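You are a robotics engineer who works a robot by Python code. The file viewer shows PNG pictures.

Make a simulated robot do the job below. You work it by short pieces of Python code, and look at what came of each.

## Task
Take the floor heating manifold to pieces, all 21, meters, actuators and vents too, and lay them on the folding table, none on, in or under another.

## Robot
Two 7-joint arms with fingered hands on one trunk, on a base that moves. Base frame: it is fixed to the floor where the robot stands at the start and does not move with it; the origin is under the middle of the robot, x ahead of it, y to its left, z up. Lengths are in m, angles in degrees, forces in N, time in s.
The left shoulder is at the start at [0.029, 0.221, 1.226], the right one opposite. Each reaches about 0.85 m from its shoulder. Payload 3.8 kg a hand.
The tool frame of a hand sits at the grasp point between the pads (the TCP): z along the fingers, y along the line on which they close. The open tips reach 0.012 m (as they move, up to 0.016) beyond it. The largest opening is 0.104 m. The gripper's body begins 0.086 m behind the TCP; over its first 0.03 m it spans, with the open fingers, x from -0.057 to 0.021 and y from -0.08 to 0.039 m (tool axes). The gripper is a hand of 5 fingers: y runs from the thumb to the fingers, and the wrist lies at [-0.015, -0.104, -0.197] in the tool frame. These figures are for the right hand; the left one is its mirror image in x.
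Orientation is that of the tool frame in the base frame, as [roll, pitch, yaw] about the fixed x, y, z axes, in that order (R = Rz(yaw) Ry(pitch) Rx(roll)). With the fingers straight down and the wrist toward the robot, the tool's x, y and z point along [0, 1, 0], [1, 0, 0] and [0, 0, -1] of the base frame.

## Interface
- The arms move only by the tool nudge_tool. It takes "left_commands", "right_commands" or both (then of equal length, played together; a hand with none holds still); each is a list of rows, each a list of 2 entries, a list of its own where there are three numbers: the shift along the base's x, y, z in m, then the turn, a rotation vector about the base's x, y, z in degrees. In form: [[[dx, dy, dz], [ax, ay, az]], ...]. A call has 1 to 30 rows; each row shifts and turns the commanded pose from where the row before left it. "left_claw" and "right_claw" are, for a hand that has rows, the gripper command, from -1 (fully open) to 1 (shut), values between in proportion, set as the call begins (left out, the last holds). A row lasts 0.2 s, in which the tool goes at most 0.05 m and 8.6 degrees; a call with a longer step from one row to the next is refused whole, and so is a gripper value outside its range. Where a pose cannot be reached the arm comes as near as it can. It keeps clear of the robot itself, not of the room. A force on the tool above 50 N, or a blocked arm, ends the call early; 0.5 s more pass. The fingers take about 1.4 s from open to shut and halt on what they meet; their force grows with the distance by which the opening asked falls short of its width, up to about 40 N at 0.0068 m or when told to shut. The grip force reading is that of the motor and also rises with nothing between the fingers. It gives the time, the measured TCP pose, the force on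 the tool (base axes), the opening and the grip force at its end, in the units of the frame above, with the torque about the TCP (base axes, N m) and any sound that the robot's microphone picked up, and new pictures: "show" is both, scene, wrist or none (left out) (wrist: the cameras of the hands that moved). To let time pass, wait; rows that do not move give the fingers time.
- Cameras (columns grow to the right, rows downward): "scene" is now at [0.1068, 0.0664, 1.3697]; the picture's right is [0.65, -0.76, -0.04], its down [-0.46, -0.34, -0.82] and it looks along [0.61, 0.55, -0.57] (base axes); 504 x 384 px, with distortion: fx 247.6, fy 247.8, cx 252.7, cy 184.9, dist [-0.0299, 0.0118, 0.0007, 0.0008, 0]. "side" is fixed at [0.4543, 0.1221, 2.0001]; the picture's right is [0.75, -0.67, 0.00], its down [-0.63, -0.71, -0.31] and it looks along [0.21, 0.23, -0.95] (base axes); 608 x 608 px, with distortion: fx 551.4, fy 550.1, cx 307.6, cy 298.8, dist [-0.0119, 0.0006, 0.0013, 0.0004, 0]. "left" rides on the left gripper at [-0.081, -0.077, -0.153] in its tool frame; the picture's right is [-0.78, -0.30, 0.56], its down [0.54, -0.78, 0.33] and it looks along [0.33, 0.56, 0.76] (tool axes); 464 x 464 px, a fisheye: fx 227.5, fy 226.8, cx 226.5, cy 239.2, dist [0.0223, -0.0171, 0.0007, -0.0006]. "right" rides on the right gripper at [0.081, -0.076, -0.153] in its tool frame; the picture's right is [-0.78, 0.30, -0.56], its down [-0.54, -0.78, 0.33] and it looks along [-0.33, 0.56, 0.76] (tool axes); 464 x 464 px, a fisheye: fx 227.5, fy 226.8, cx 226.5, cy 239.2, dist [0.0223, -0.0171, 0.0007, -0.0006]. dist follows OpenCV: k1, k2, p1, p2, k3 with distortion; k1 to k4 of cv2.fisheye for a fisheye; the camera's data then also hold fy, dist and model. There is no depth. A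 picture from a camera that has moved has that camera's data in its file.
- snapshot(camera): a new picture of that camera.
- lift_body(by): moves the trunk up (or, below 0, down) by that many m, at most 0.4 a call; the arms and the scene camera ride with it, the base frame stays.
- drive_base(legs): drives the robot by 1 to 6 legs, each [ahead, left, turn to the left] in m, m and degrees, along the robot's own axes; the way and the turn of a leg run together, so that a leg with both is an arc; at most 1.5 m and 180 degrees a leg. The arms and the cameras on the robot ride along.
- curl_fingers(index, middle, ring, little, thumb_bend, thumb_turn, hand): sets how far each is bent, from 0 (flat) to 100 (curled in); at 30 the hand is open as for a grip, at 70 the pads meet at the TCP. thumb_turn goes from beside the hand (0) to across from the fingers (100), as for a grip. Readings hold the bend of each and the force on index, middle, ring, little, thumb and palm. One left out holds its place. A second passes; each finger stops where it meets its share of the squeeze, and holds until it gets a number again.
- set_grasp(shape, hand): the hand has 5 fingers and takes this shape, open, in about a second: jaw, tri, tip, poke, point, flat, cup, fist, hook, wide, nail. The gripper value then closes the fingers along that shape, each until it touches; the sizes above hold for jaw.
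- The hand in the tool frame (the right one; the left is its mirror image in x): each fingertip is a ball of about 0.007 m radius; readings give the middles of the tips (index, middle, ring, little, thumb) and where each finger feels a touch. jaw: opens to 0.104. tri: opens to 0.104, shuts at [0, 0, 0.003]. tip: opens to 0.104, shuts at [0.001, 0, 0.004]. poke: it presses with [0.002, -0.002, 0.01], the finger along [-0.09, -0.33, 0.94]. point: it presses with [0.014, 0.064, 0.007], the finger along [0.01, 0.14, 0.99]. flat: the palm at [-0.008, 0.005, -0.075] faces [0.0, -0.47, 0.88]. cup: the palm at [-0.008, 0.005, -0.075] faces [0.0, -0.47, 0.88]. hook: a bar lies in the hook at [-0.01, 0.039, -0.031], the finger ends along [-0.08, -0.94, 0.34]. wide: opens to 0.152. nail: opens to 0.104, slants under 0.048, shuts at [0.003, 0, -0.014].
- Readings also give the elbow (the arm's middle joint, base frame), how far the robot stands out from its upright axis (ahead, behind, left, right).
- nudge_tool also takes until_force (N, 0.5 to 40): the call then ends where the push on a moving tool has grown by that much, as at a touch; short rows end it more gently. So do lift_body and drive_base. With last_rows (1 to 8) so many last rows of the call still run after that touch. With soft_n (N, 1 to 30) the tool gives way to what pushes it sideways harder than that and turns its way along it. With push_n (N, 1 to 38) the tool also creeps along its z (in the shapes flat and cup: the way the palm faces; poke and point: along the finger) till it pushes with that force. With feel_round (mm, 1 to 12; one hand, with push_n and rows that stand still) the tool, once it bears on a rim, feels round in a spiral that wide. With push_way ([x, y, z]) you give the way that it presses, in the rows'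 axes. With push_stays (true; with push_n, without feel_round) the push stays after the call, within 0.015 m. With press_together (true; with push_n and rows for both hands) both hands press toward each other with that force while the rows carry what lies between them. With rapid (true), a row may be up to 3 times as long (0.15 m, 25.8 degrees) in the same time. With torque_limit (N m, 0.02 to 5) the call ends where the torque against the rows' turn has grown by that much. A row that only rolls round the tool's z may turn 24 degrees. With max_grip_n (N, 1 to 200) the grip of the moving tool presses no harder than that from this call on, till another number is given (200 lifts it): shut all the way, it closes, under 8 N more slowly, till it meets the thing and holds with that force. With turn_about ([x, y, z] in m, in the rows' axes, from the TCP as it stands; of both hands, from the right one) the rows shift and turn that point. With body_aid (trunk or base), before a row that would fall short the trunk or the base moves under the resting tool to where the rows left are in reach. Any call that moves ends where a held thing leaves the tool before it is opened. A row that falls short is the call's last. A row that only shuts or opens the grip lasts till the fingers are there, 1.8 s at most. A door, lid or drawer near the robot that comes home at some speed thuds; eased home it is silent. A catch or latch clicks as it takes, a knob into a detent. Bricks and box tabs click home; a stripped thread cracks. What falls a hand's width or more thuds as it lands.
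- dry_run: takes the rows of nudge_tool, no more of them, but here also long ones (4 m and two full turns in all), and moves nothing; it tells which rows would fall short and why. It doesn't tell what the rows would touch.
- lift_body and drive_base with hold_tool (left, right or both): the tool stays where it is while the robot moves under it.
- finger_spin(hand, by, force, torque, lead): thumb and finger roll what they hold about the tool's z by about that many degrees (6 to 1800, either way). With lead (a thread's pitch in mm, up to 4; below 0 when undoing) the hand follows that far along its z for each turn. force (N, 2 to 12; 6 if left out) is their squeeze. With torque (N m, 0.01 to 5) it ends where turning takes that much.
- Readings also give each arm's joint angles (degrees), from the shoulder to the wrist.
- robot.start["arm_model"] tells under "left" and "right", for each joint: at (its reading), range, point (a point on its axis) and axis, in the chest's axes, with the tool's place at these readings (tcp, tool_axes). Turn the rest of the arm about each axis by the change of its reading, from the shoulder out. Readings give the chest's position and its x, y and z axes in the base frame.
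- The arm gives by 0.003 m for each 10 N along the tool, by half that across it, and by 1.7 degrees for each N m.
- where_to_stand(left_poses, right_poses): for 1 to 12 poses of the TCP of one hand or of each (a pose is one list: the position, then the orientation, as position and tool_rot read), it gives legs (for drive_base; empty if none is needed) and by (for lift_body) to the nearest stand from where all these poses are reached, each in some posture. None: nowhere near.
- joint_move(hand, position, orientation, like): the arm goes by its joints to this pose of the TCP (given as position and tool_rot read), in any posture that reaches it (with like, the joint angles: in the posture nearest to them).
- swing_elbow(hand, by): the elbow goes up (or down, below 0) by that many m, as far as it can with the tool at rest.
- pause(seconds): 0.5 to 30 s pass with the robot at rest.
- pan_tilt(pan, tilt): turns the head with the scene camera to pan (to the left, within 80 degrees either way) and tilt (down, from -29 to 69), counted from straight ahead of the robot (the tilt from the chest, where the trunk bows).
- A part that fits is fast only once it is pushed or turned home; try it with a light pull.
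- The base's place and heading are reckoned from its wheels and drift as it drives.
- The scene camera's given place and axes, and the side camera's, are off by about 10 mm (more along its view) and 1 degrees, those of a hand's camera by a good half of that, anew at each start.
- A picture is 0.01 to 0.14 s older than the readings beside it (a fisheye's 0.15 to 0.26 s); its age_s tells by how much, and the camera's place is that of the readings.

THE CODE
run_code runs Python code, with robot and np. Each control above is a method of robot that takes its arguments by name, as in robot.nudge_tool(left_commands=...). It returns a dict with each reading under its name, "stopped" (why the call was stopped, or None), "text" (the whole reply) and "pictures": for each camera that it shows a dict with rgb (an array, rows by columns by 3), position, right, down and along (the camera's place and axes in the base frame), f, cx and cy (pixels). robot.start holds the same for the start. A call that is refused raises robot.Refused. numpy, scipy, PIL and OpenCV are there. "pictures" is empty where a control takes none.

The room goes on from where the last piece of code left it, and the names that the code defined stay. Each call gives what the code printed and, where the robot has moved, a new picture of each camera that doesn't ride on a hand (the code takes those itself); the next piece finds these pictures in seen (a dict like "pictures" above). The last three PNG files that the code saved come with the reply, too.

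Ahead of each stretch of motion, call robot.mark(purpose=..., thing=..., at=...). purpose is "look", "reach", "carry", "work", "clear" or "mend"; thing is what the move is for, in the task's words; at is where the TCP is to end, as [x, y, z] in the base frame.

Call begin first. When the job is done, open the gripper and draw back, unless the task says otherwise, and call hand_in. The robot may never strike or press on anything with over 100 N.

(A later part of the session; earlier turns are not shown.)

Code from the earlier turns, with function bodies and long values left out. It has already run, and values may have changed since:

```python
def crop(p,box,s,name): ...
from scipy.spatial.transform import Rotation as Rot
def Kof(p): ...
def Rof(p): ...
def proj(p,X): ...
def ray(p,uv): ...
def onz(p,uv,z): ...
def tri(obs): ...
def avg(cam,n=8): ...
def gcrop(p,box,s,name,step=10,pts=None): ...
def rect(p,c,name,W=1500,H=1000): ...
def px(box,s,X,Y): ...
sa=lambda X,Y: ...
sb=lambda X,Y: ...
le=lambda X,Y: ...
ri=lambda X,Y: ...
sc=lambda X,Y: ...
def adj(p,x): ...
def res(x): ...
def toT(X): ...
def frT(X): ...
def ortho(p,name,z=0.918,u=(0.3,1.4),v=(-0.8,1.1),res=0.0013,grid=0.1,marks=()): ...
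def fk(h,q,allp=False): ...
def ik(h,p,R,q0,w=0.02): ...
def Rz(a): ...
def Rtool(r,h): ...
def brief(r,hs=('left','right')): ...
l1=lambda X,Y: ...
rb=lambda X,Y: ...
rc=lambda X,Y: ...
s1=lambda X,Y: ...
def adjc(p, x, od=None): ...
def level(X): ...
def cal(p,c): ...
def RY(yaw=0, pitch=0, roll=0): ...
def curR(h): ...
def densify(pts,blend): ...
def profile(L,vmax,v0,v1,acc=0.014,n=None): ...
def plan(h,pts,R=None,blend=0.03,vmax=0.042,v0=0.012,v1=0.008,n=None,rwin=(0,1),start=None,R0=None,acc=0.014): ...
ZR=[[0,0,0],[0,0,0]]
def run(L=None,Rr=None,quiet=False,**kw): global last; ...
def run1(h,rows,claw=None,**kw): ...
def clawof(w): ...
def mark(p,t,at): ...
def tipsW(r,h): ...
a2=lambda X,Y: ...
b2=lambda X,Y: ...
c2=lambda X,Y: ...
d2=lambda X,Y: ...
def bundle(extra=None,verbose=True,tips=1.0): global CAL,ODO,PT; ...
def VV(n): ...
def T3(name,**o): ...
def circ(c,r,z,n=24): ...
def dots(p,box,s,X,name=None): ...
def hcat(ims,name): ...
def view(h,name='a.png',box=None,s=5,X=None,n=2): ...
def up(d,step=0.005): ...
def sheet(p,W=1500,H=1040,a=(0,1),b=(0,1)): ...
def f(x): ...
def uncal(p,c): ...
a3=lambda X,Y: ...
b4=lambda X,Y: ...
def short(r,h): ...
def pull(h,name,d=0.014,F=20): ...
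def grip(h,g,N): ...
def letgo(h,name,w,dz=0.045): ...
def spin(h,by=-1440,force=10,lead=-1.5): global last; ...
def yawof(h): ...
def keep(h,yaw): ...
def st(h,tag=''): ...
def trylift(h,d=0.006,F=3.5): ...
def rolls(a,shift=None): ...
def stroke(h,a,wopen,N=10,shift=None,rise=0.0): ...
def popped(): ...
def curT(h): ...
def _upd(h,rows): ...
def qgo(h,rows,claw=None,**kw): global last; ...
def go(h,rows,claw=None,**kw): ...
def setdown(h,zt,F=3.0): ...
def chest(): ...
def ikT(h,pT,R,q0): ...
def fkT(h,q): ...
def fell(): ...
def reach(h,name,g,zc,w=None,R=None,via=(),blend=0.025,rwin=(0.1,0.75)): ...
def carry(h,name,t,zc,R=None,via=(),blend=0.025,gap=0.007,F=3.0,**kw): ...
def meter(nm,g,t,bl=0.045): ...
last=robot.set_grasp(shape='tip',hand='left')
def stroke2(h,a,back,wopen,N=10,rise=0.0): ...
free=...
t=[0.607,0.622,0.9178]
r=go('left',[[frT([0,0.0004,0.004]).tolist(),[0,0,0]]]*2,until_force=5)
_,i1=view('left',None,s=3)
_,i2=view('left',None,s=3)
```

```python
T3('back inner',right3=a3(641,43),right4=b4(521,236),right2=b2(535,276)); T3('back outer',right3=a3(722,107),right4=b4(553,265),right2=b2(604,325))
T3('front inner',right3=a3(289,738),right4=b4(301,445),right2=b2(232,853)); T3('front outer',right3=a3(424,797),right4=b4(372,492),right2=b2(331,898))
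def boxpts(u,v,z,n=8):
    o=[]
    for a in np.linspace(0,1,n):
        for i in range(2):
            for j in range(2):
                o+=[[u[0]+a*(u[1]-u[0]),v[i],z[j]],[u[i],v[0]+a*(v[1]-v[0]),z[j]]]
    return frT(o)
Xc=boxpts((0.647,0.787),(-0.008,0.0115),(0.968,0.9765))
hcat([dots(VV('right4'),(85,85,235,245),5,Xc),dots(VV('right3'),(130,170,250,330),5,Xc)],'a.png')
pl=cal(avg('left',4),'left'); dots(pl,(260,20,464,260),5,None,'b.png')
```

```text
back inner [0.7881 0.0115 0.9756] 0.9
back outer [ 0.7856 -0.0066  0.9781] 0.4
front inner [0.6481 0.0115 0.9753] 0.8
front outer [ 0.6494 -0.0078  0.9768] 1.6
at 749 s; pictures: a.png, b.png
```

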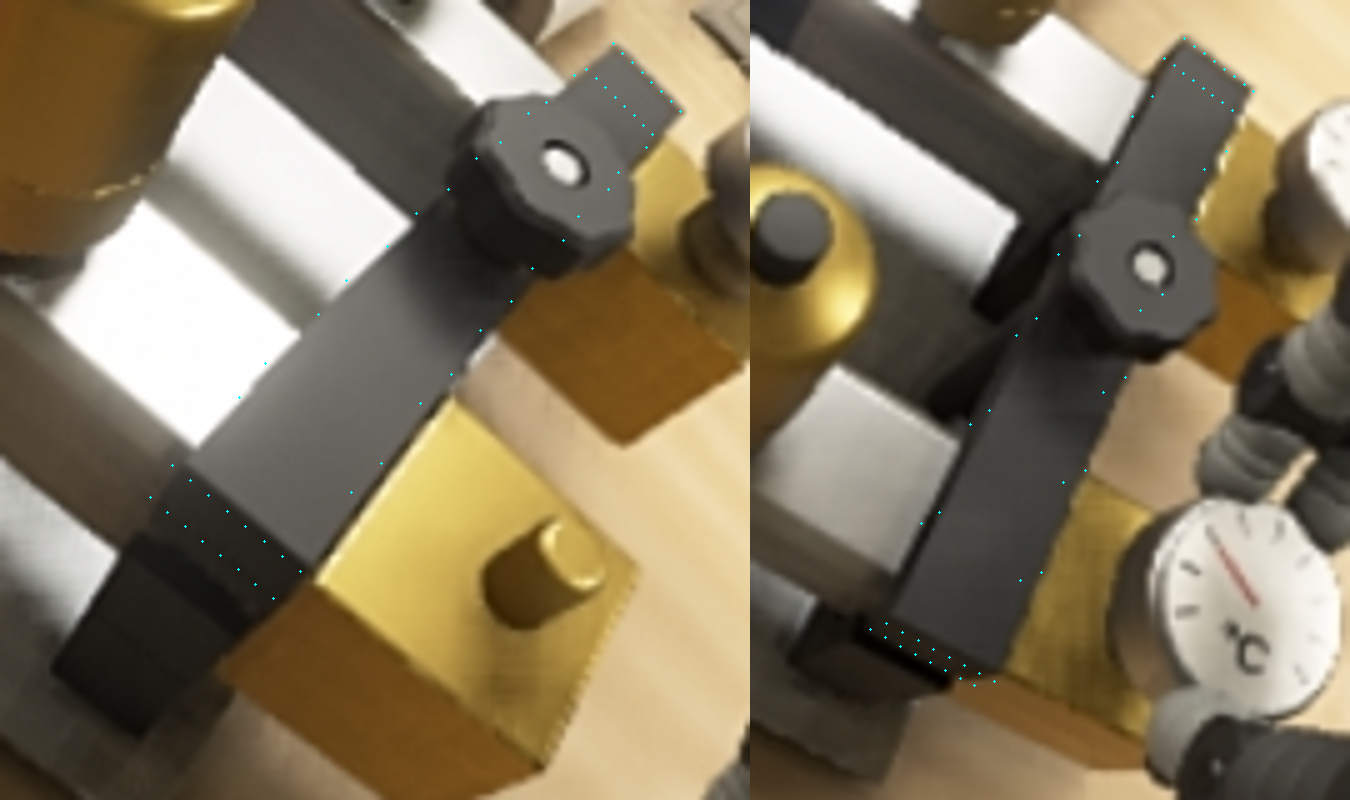

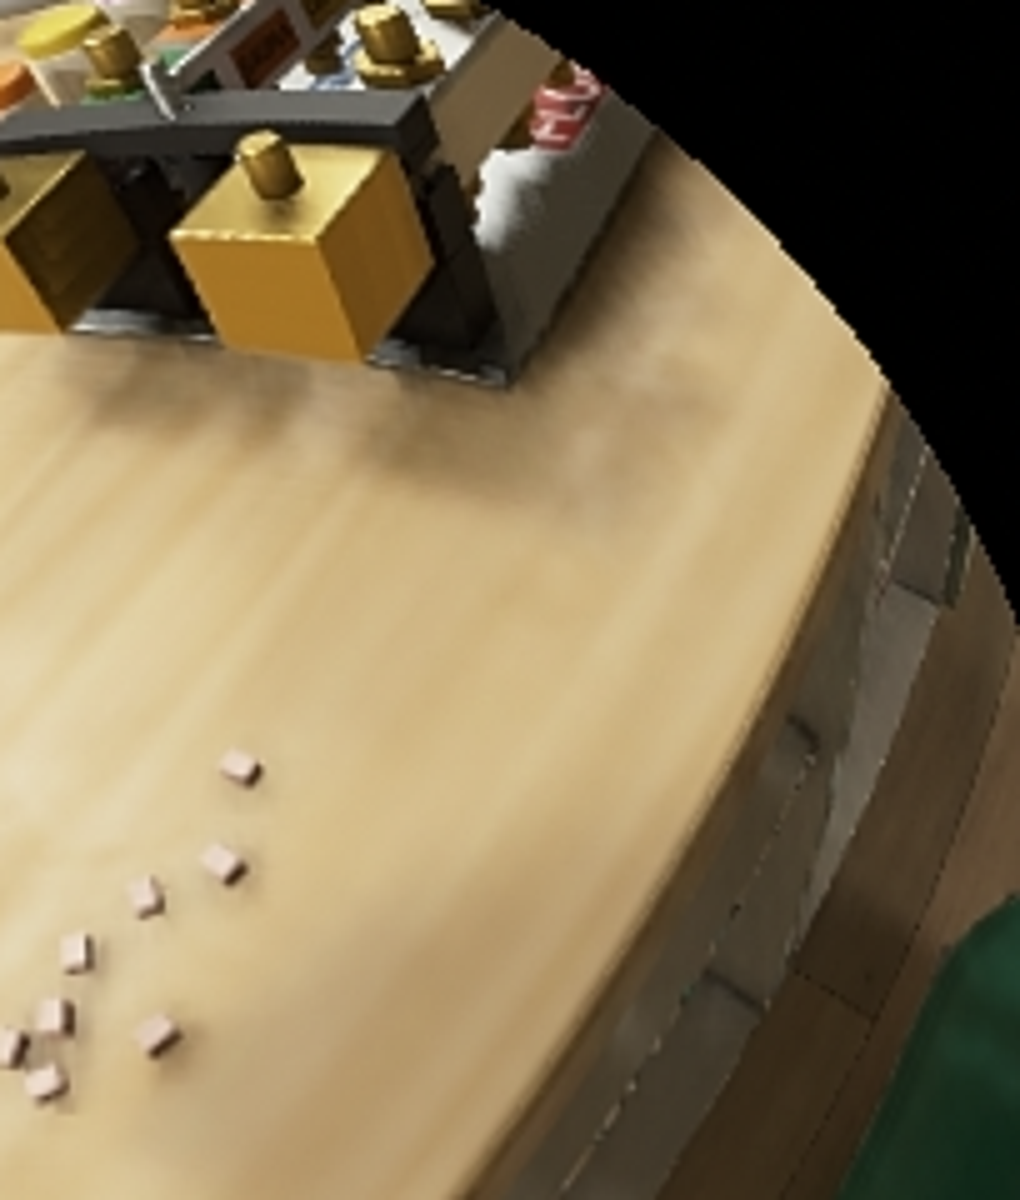

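```python
g=[0.7166,0.3312,0.9768]
mark('reach','left clamp strap',g)
last=robot.set_grasp(shape='tri',hand='left')
reach('left','left clamp strap',g,1.025,w=0.036,R=RY(-90),blend=[0.035,0.025]); print(last['left_joint angles'],toT(last['left_elbow']))
grip('left',g,14); _,i1=view('left',None,s=4)
pull('left','left clamp strap',0.022,10); _,i2=view('left',None,s=4); hcat([i1,i2],'a.png')
```

```text
t=753.3 left [0.7175 0.3304 0.9792] F [-0.  -0.4  0.2] w 0.0365 g 0.1 [0.0, 0.1, 0.1, 0.1, 0.0, 0.1]  []
[95.1, 46.5, -99.7, 82.6, 125.8, -62.2, -65.4] [0.4504 0.5998 1.225 ]
t=755.0 left [0.7175 0.3306 0.9795] F [-0.1 -0.8  0.2] w 0.0140 g 13.4 [7.0, 6.0, 0.0, 0.0, 12.9, 0.0]  ['left_touch: [[-0.0093, 0.0091, 0.0031], [0.0094, 0.0087, 0.0037], -, -, [-0.0003, -0.0117, 0.0027]]']
t=756.4 left [0.7165 0.331  0.999 ] F [-0.  -0.9  0. ] w 0.0147 g 14.3 [7.3, 6.6, 0.0, 0.1, 13.3, 0.0]  ['left_touch: [[-0.0091, 0.0087, 0.0039], [0.0097, 0.0092, 0.0044], -, -, [0.0003, -0.0109, 0.0037]]']
at 756 s; pictures: scene, side, a.png
```

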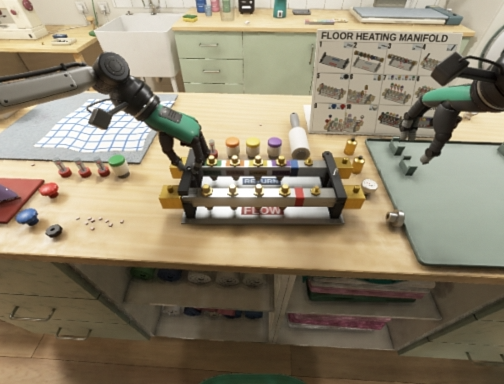

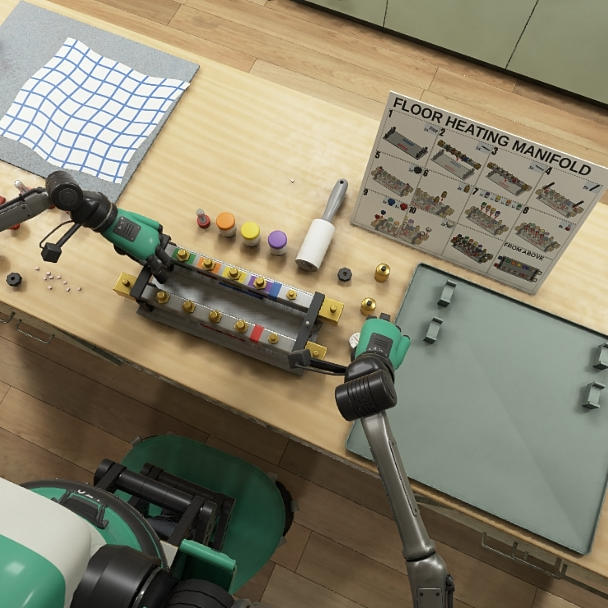

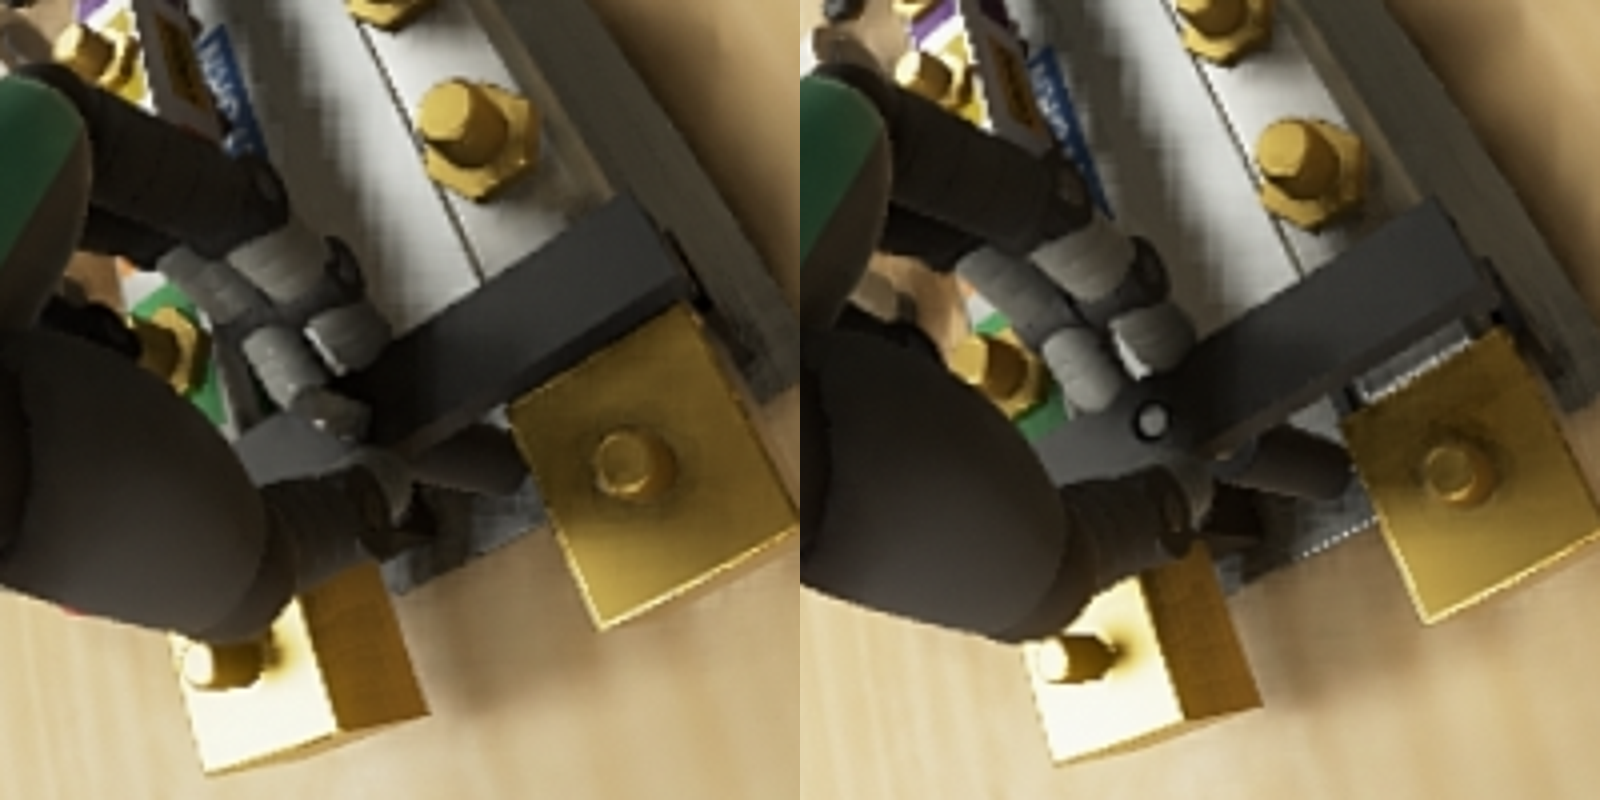

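```python
t=[0.726,0.588,0.9185]
mark('carry','left clamp strap',t)
r=go('left',up(0.012,0.006),until_force=6); assert not r['stopped']
carry('left','left clamp strap',t,1.035,R=RY(0),blend=[0.012,0.04]); print(last['left_joint angles'],toT(last['left_elbow']))
_,i1=view('left',None,s=3)
letgo('left','left clamp strap',0.036,0.06)
_,i2=view('left',None,s=3); hcat([i1,i2],'a.png')
```

```text
t=757.2 left [0.7173 0.331  1.0106] F [-0.2 -0.1 -0.8] w 0.0147 g 13.9 [7.2, 6.4, 0.0, 0.0, 13.5, 0.0]  ['left_touch: [[-0.0091, 0.0094, 0.0041], [0.0097, 0.0095, 0.0039], -, -, [0.0, -0.0105, 0.0028]]']
t=761.7 left [0.7267 0.5876 0.9261] F [-0.1  0.2 -0.3] w 0.0150 g 14.1 [7.5, 6.0, 0.0, 0.0, 13.5, 0.0]  ['left_touch: [[-0.0078, 0.0094, 0.0046], [0.009, 0.0095, 0.0037], -, -, [-0.0006, -0.0111, 0.0035]]']
t=763.3 left [0.727  0.5879 0.9181] F [ 0.9 -0.   1. ] w 0.0137 g 13.5 [7.4, 5.9, 0.0, 0.0, 13.5, 0.0] stopped in row 6 (left hand): the force on the tool changed by as much ['left_touch: [[-0.008, 0.0087, 0.0044], [0.008, 0.0087, 0.0045], -, -, [0.0003, -0.011, 0.0033]]']
[102.5, 76.9, -117.1, 98.4, 69.0, -37.8, 33.1] [0.3248 0.6885 1.2227]
t=765.8 left [0.7269 0.5872 0.9765] F [0.4 0.4 0.6] w 0.0352 g 0.1 [0.0, 0.1, 0.0, 0.0, 0.0, 0.1]  []
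at 766 s; pictures: scene, side, a.png
```

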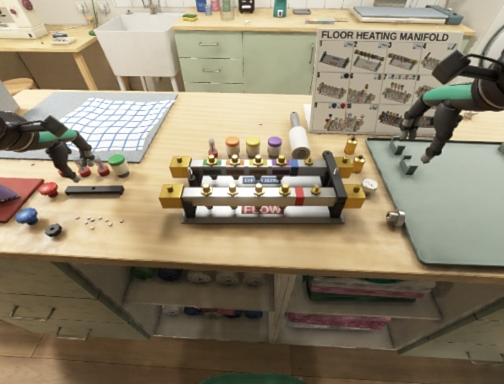

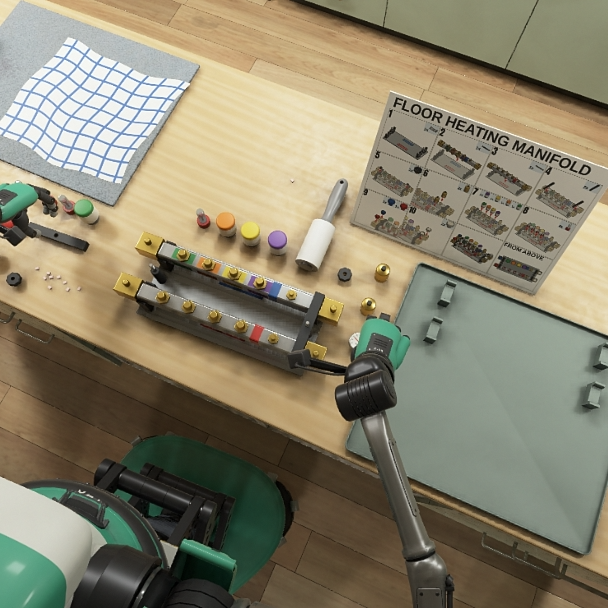

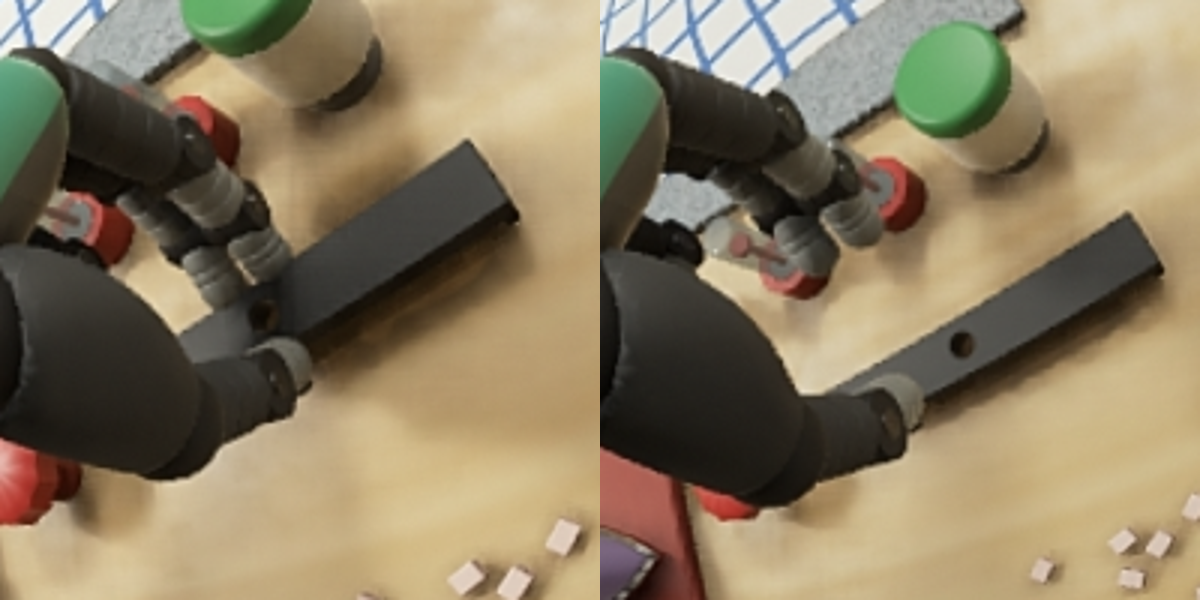

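```python
g=[0.7170,0.0015,0.9765]
reach('left','right clamp strap',g,1.03,R=RY(-90),blend=[0.035,0.025]); print(last['left_joint angles'],toT(last['left_elbow']))
grip('left',g,14); z0=curT('left')[2]; _,i1=view('left',None,s=4)
pull('left','right clamp strap',0.032,10); _,i2=view('left',None,s=4); hcat([i1,i2],'a.png')
```

```text
t=770.1 left [0.7173 0.0017 0.9767] F [ 0.2 -0.   0.2] w 0.0354 g 0.0 [0.0, 0.0, 0.0, 0.0, 0.0, 0.0]  []
[90.5, -4.8, -94.5, 50.0, 114.9, -55.5, -43.9] [0.5194 0.3548 1.2033]
t=772.0 left [0.7167 0.0017 0.9766] F [ 0.5 -0.4  0.3] w 0.0149 g 14.0 [6.3, 6.5, 0.0, 0.0, 12.7, 0.0]  ['left_touch: [[-0.0076, 0.0098, 0.0045], [0.0076, 0.01, 0.004], -, -, [0.0004, -0.0098, 0.0034]]']
t=773.8 left [0.7171 0.002  1.0086] F [ 0.  -0.4  0.1] w 0.0149 g 13.9 [6.3, 6.8, 0.1, 0.0, 13.1, 0.0]  ['left_touch: [[-0.008, 0.0098, 0.0041], [0.0078, 0.0101, 0.0039], -, -, [0.0001, -0.0102, 0.0023]]']
at 774 s; pictures: scene, side, a.png
```

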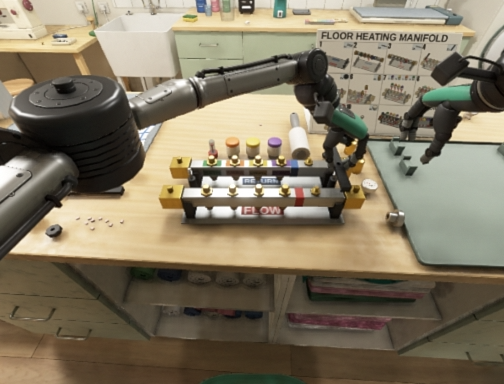

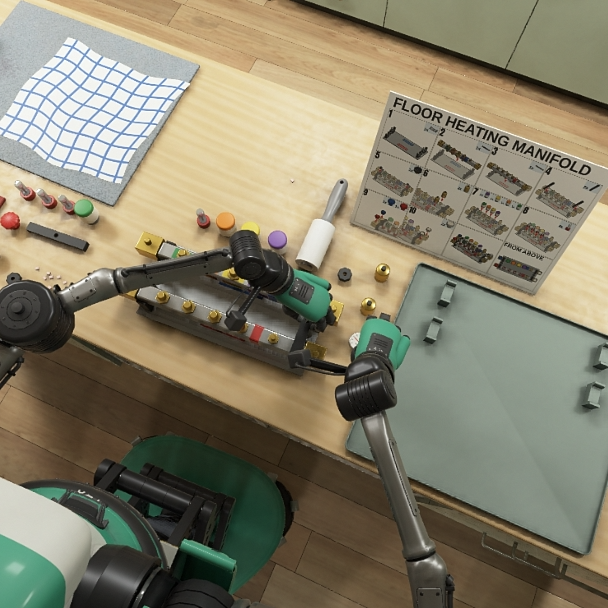

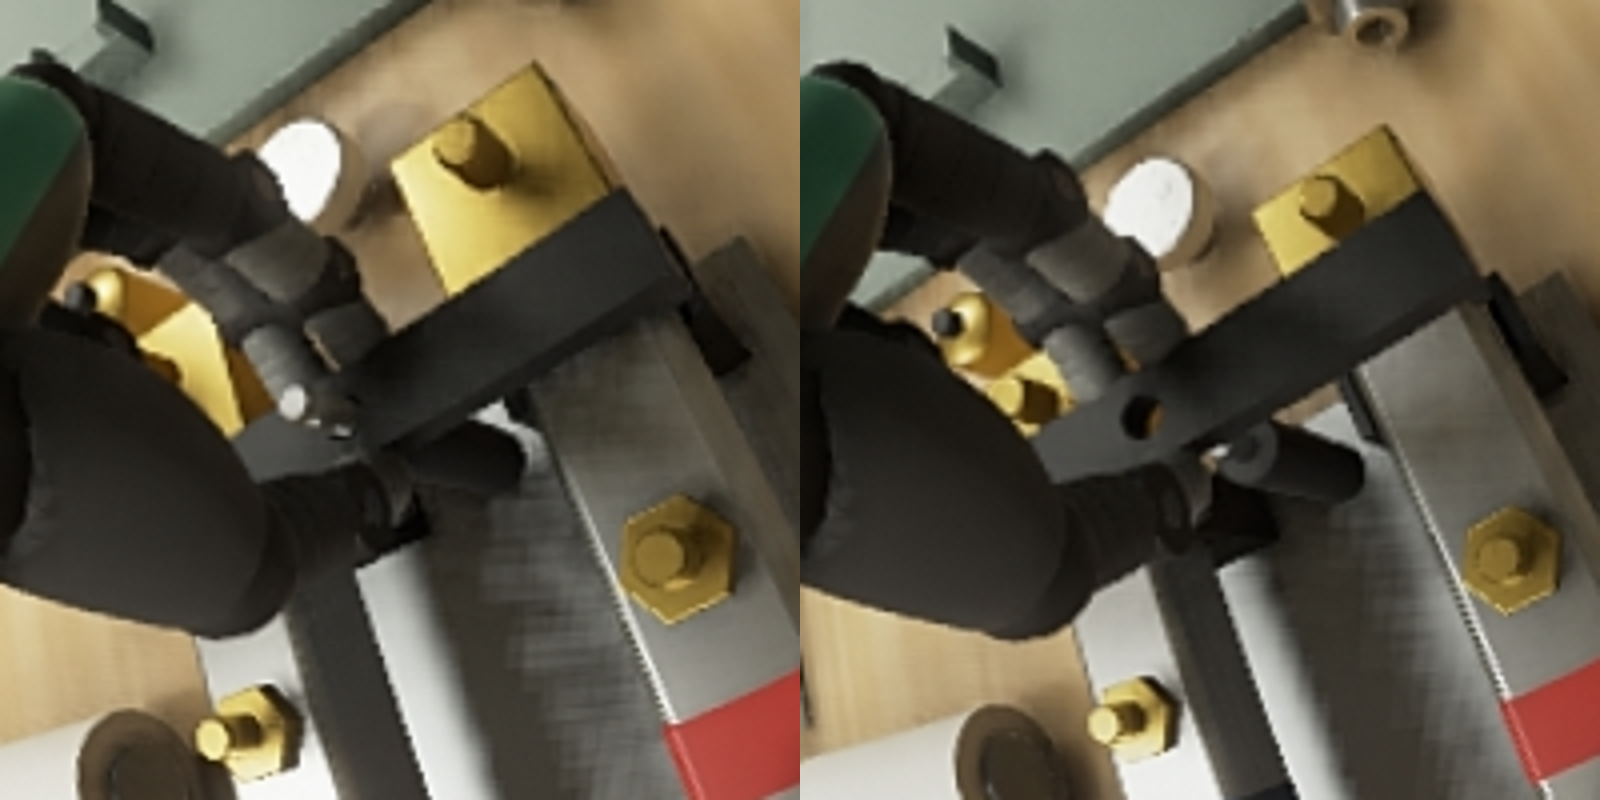

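```python
t=[0.680,0.586,0.9162]
carry('left','right clamp strap',t,1.035,R=RY(0),blend=[0.015,0.04]); print(last['left_joint angles'],toT(last['left_elbow']))
_,i1=view('left',None,s=3)
letgo('left','right clamp strap',0.032,0.04)
pl=cal(avg('left',4),'left'); dots(pl,(0,0,464,464),2.3,None,'a.png'); dots(pl,(330,40,464,200),7,None,'b.png')
```

```text
t=778.2 left [0.6808 0.5875 0.9223] F [ 0.7 -0.2 -0.8] w 0.0149 g 14.2 [6.7, 6.8, 0.1, 0.0, 13.7, 0.1]  ['left_touch: [[-0.0081, 0.01, 0.0043], [0.0084, 0.01, 0.004], -, -, [0.0009, -0.0099, 0.0036]]']
t=780.0 left [0.68   0.5848 0.9162] F [0.5 0.3 1.8] w 0.0152 g 13.8 [6.3, 6.8, 0.0, 0.0, 12.7, 0.1] stopped in row 6 (left hand): the force on the tool changed by as much ['left_touch: [[-0.0087, 0.0096, 0.0044], [0.0077, 0.0093, 0.0039], -, -, [0.0004, -0.0097, 0.0027]]']
[100.0, 86.0, -114.7, 108.7, 62.5, -39.4, 36.0] [0.2778 0.6979 1.2144]
t=782.1 left [0.6805 0.5851 0.9557] F [ 1.  -0.9 -0.2] w 0.0321 g 0.2 [0.1, 0.0, 0.0, 0.1, 0.0, 0.0]  []
at 782 s; pictures: scene, side, a.png, b.png
```

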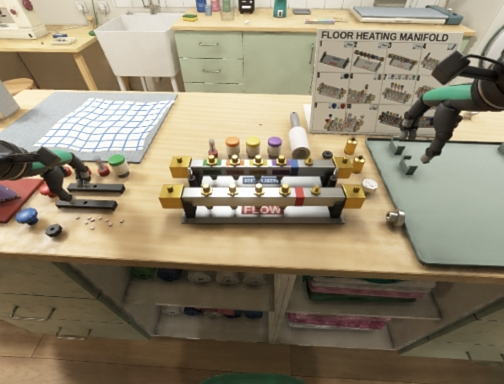

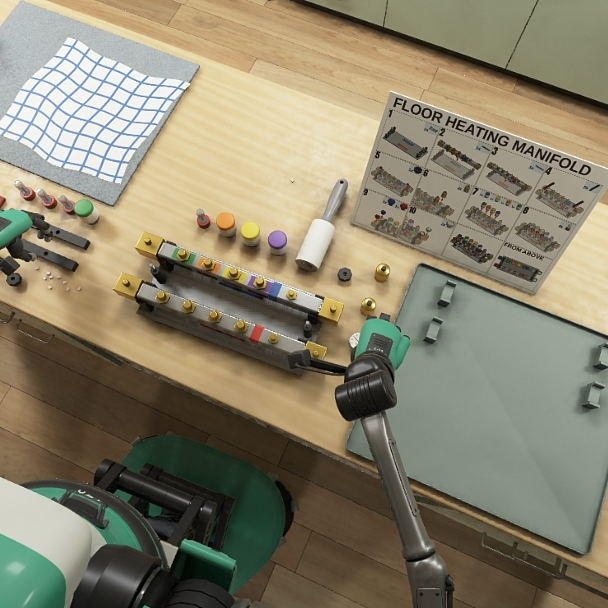

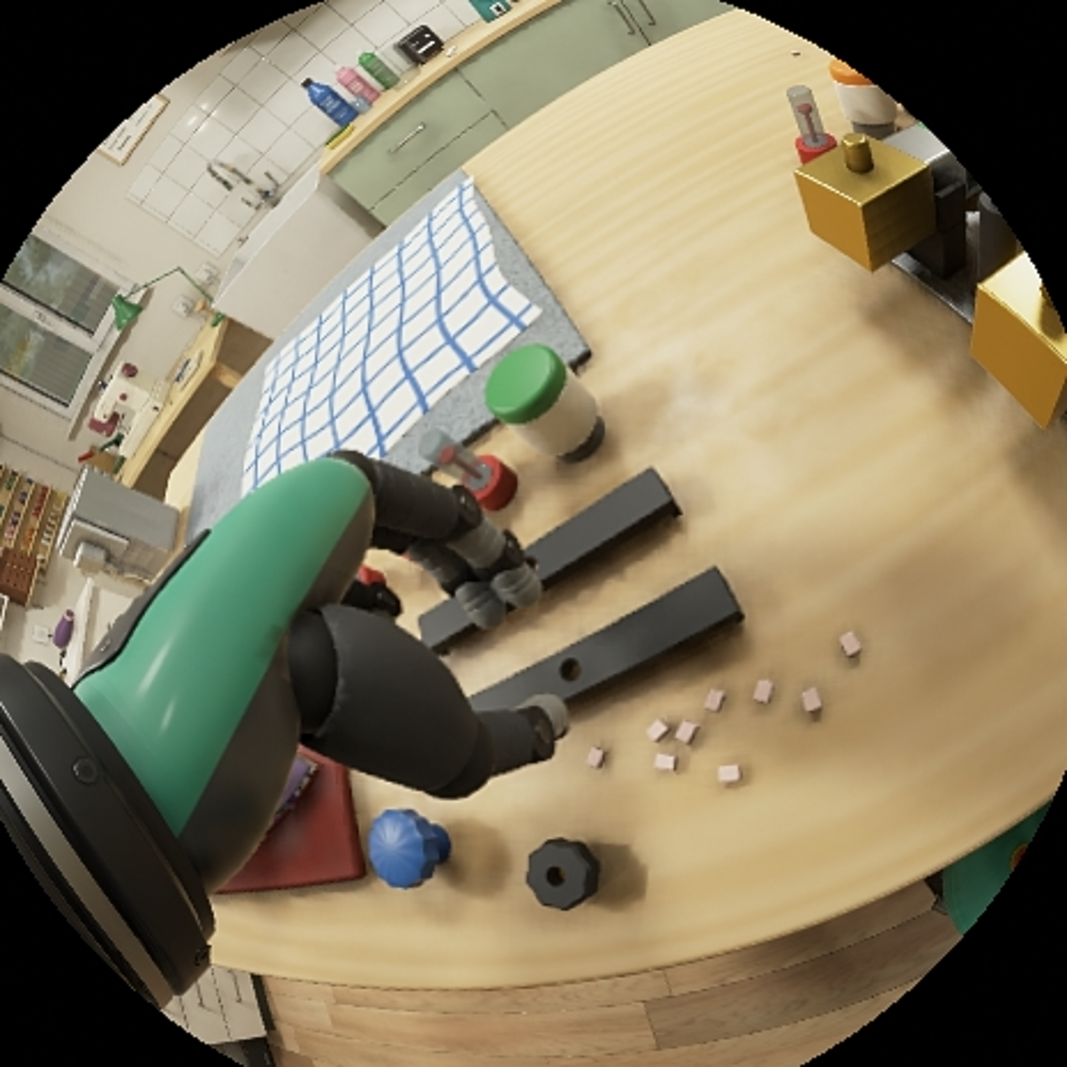

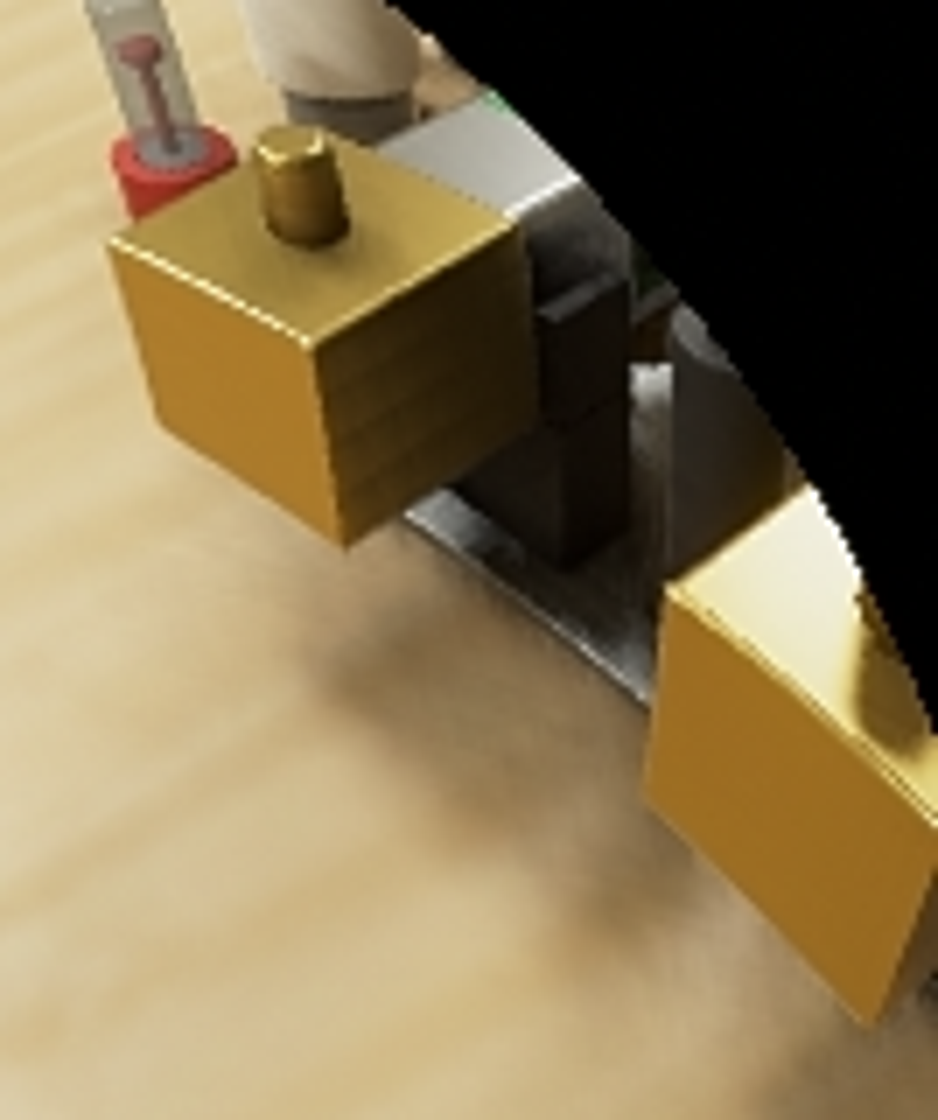

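```python
g=np.array([0.7648,0.172,0.9595])
c=curT('left')
r1=plan('left',[[c[0],c[1],1.03],[g[0],g[1],1.03],g],RY(0),blend=[0.035,0.025])
for tgt,yw in (([0.82,0.42,0.94],85),([0.81,0.425,0.94],80)):
    def big(a,b,R0,R1,n):
        rv=Rot.from_matrix(R1@R0.T).as_rotvec(degrees=True); return [[(frT(np.array(b)-np.array(a))/n).tolist(),(rv/n).tolist()]]*n
    hi=[g[0],g[1],1.055]; th=[tgt[0],tgt[1],1.055]
    rows=big(c,[c[0],c[1],1.03],RY(),RY(),1)+big([c[0],c[1],1.03],[g[0],g[1],1.03],RY(),RY(),5)+big([g[0],g[1],1.03],g,RY(),RY(),1)+big(g,hi,RY(),RY(),2)+big(hi,th,RY(),RY(yw),10)+big(th,tgt,RY(),RY(),3)
    print(tgt,yw,robot.dry_run(left_commands=rows)['text'][:400])
    for z in (1.055,0.94): q,e,m=ikT('left',[tgt[0],tgt[1],z],RY(yw),[90,27,-90,70,60,-100,125]); print(q.round(),round(e,1),round(m))
```

```text
[0.82, 0.42, 0.94] 85 every row is in reach
left fingertips at the last pose, as now bent (base frame): [[0.537, 0.774, 0.935], [0.521, 0.768, 0.935], [0.516, 0.733, 0.995], [0.507, 0.728, 1.001], [0.546, 0.727, 0.936]]
[ 111.   17. -118.   57.   84.  -99.  118.] 0.0 16
[  95.   18. -110.   54.   71.  -94.  122.] 0.0 21
[0.81, 0.425, 0.94] 80 every row is in reach
left fingertips at the last pose, as now bent (base frame): [[0.528, 0.774, 0.935], [0.511, 0.77, 0.935], [0.504, 0.735, 0.995], [0.494, 0.731, 1.001], [0.533, 0.726, 0.936]]
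[ 112.   22. -117.   65.   81.  -97.  117.] 0.0 18
[  96.   23. -110.   63.   69.  -93.  122.] 0.0 22
at 782 s; pictures: scene, side
```

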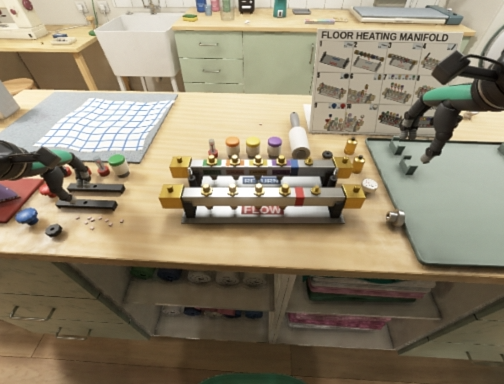

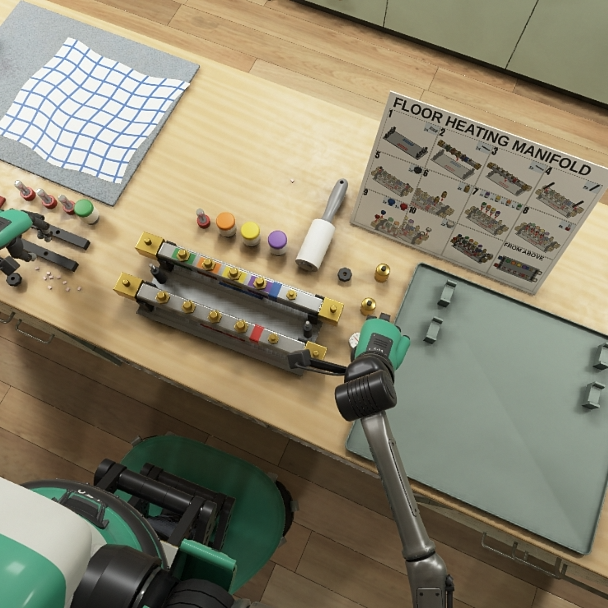

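```python
reach('left','return bar',g,1.03,w=0.046,R=RY(0),blend=[0.035,0.025])
grip('left',g,35); z0=curT('left')[2]
mark('carry','return bar',[0.82,0.42,0.94])
r=go('left',up(0.024,0.005),until_force=16); brief(r,['left'])
ps=cal(avg('scene',4),'scene'); dots(ps,(150,110,390,230),6,None,'a.png')
dots(cal(avg('left',3),'left'),(0,0,464,464),2.3,None,'b.png')
```

```text
t=785.7 left [0.7659 0.1706 0.9588] F [ 0.7 -0.2 -0.2] w 0.0439 g 0.0 [0.1, 0.0, 0.0, 0.0, 0.1, 0.1]  []
t=787.6 left [0.765  0.1711 0.9597] F [-1.1 -2.9  0.3] w 0.0229 g 35.0 [15.8, 16.8, 0.1, 0.0, 33.8, 0.1]  ['left_touch: [[-0.0069, 0.0165, 0.0026], [0.0109, 0.0154, 0.0035], -, -, [0.0017, -0.016, 0.0023]]']
t=789.0 left [0.7645 0.1681 0.9793] F [  0.3  -7.7 -12.1] w 0.0222 g 35.3 [14.9, 16.6, 0.0, 0.0, 31.2, 0.0]  ['left_touch: [[-0.0069, 0.0163, 0.003], [0.0113, 0.0153, 0.0045], -, -, [0.0013, -0.0159, 0.0036]]']
t=789.0 stopped=None
 left T=[0.7645 0.1681 0.9793] rot=[ 0.1  0.4 -0.5] F=[  0.3  -7.7 -12.1] M=[ 0.03  0.03 -0.12] w=0.0222 g=35.3 ff=[14.9, 16.6, 0.0, 0.0, 31.2, 0.0]
 * left_touch: [[-0.0069, 0.0163, 0.003], [0.0113, 0.0153, 0.0045], -, -, [0.0013, -0.0159, 0.0036]]
 * left joints allow a turn about the tool's z of: [120.0, -90.0]
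at 789 s; pictures: scene, side, a.png, b.png
```

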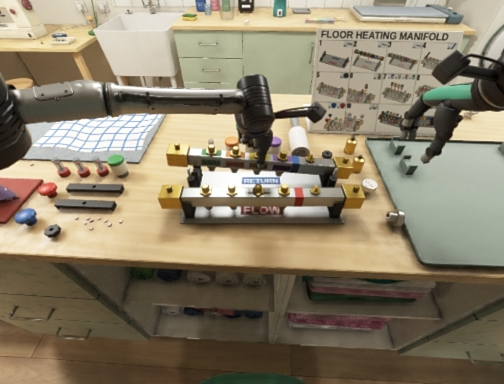

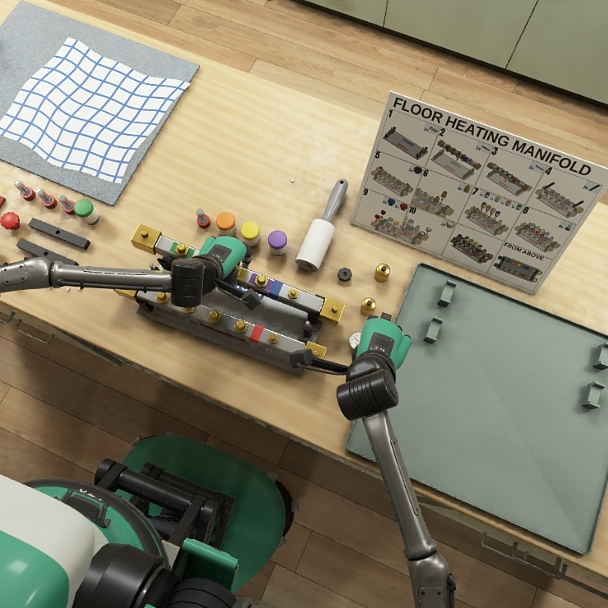

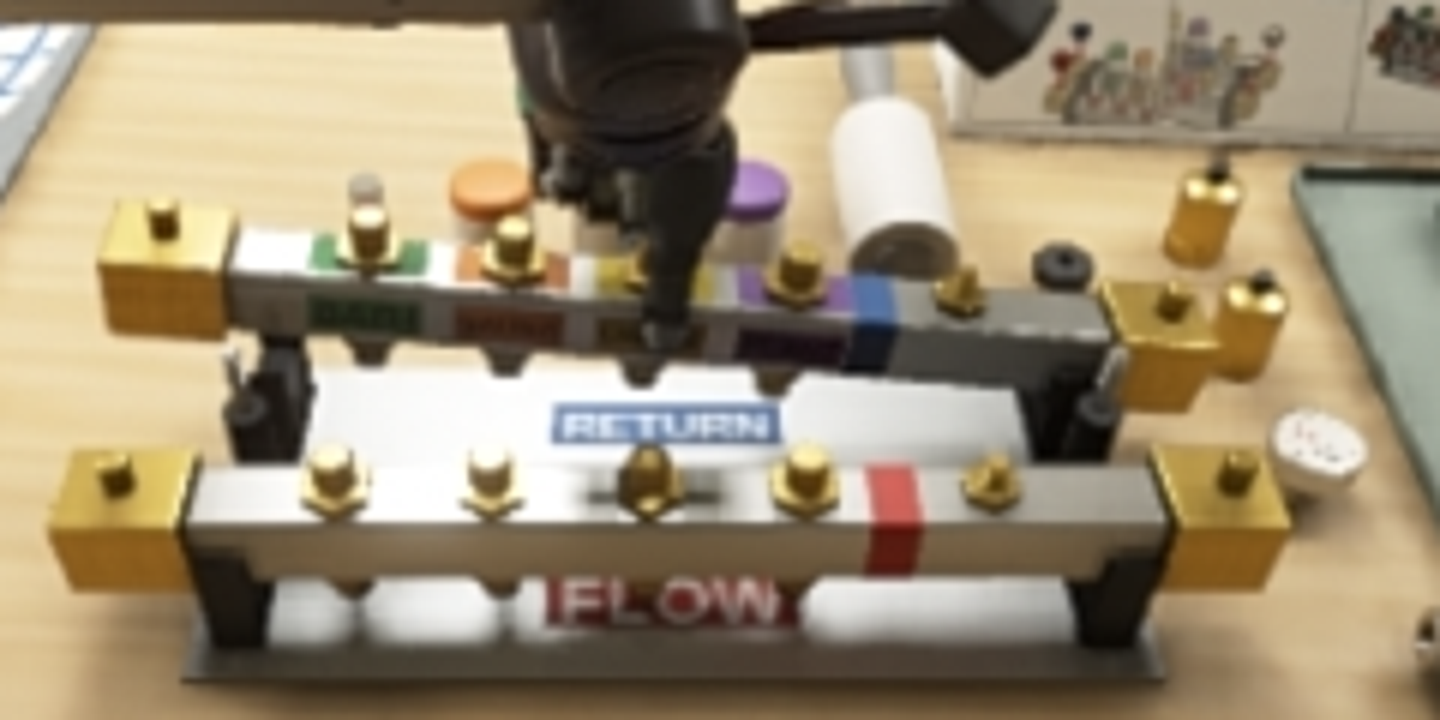

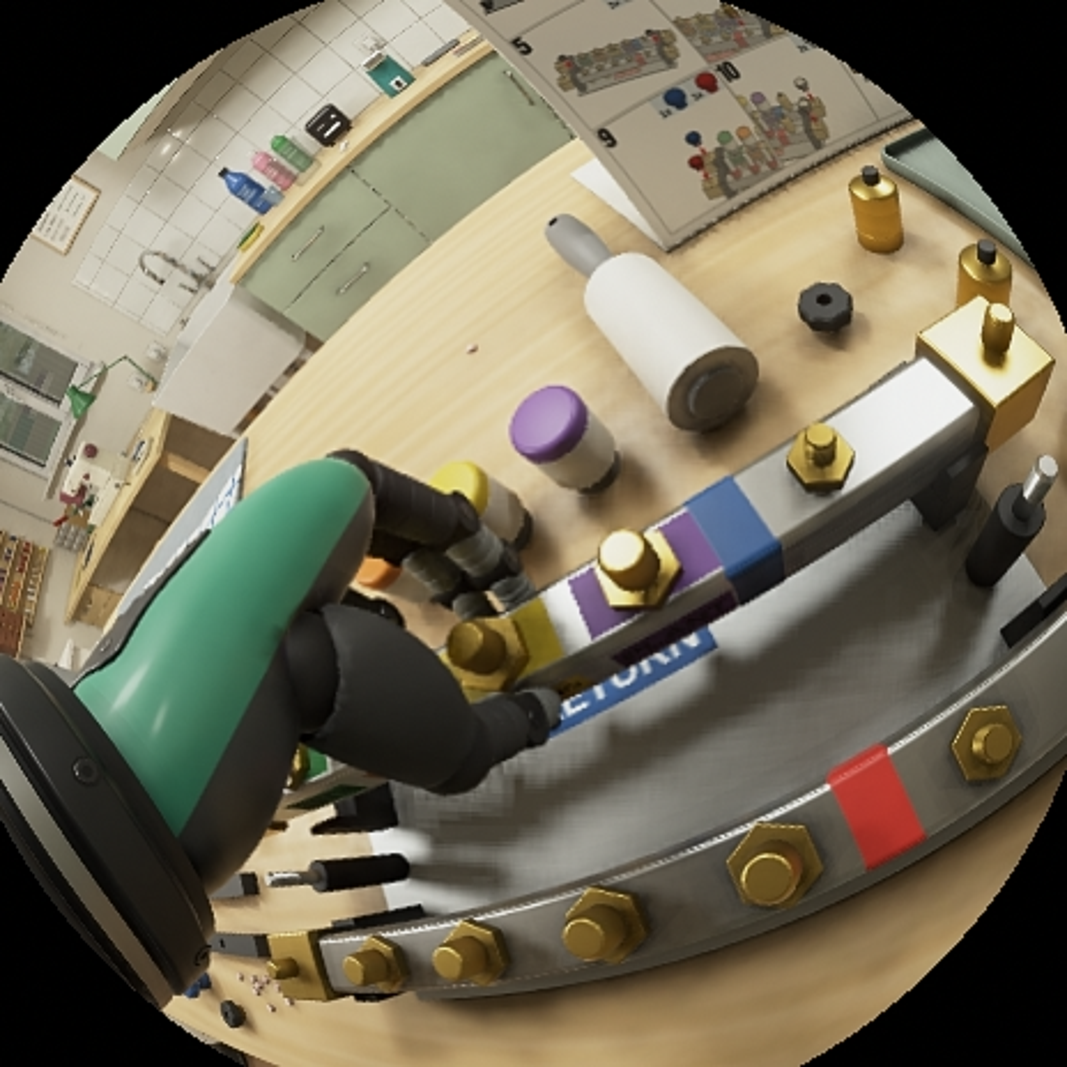

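```python
mark('mend','return bar',curT('left')+[0,-0.004,0])
r=go('left',[[frT([0,-0.002,0]).tolist(),[0,0,0]]]*2+[ZR,ZR]); brief(r,['left'])
def barz(p,uvL,uvR,u=0.765):
    o=[]
    for uv in (uvL,uvR):
        d=toT(ray(p,uv)[0]); c=toT(p['position']); o.append(c+d*(u-c[0])/d[0])
    return o,np.degrees(np.arctan2(o[0][2]-o[1][2],o[0][1]-o[1][1]))
ps=cal(avg('scene',4),'scene'); gcrop(ps,(150,125,370,200),7,'a.png',10)
```

```text
t=790.8 left [0.7647 0.1681 0.9819] F [ -0.3  -0.5 -10.7] w 0.0217 g 35.0 [15.6, 16.2, 0.0, 0.1, 31.8, 0.0]  ['left_touch: [[-0.007, 0.0159, 0.0043], [0.0112, 0.0167, 0.0043], -, -, [0.0015, -0.0157, 0.0032]]']
t=790.8 stopped=None
 left T=[0.7647 0.1681 0.9819] rot=[ 0.   0.  -0.1] F=[ -0.3  -0.5 -10.7] M=[-0.02  0.    0.04] w=0.0217 g=35.0 ff=[15.6, 16.2, 0.0, 0.1, 31.8, 0.0]
 * left_mean force: [0.1, -0.18, -10.48]
 * left_touch: [[-0.007, 0.0159, 0.0043], [0.0112, 0.0167, 0.0043], -, -, [0.0015, -0.0157, 0.0032]]
 * right_mean force: [-0.07, 0.1, 0.05]
 * left joints allow a turn about the tool's z of: [120.0, -80.0]
at 791 s; pictures: scene, side, a.png
```

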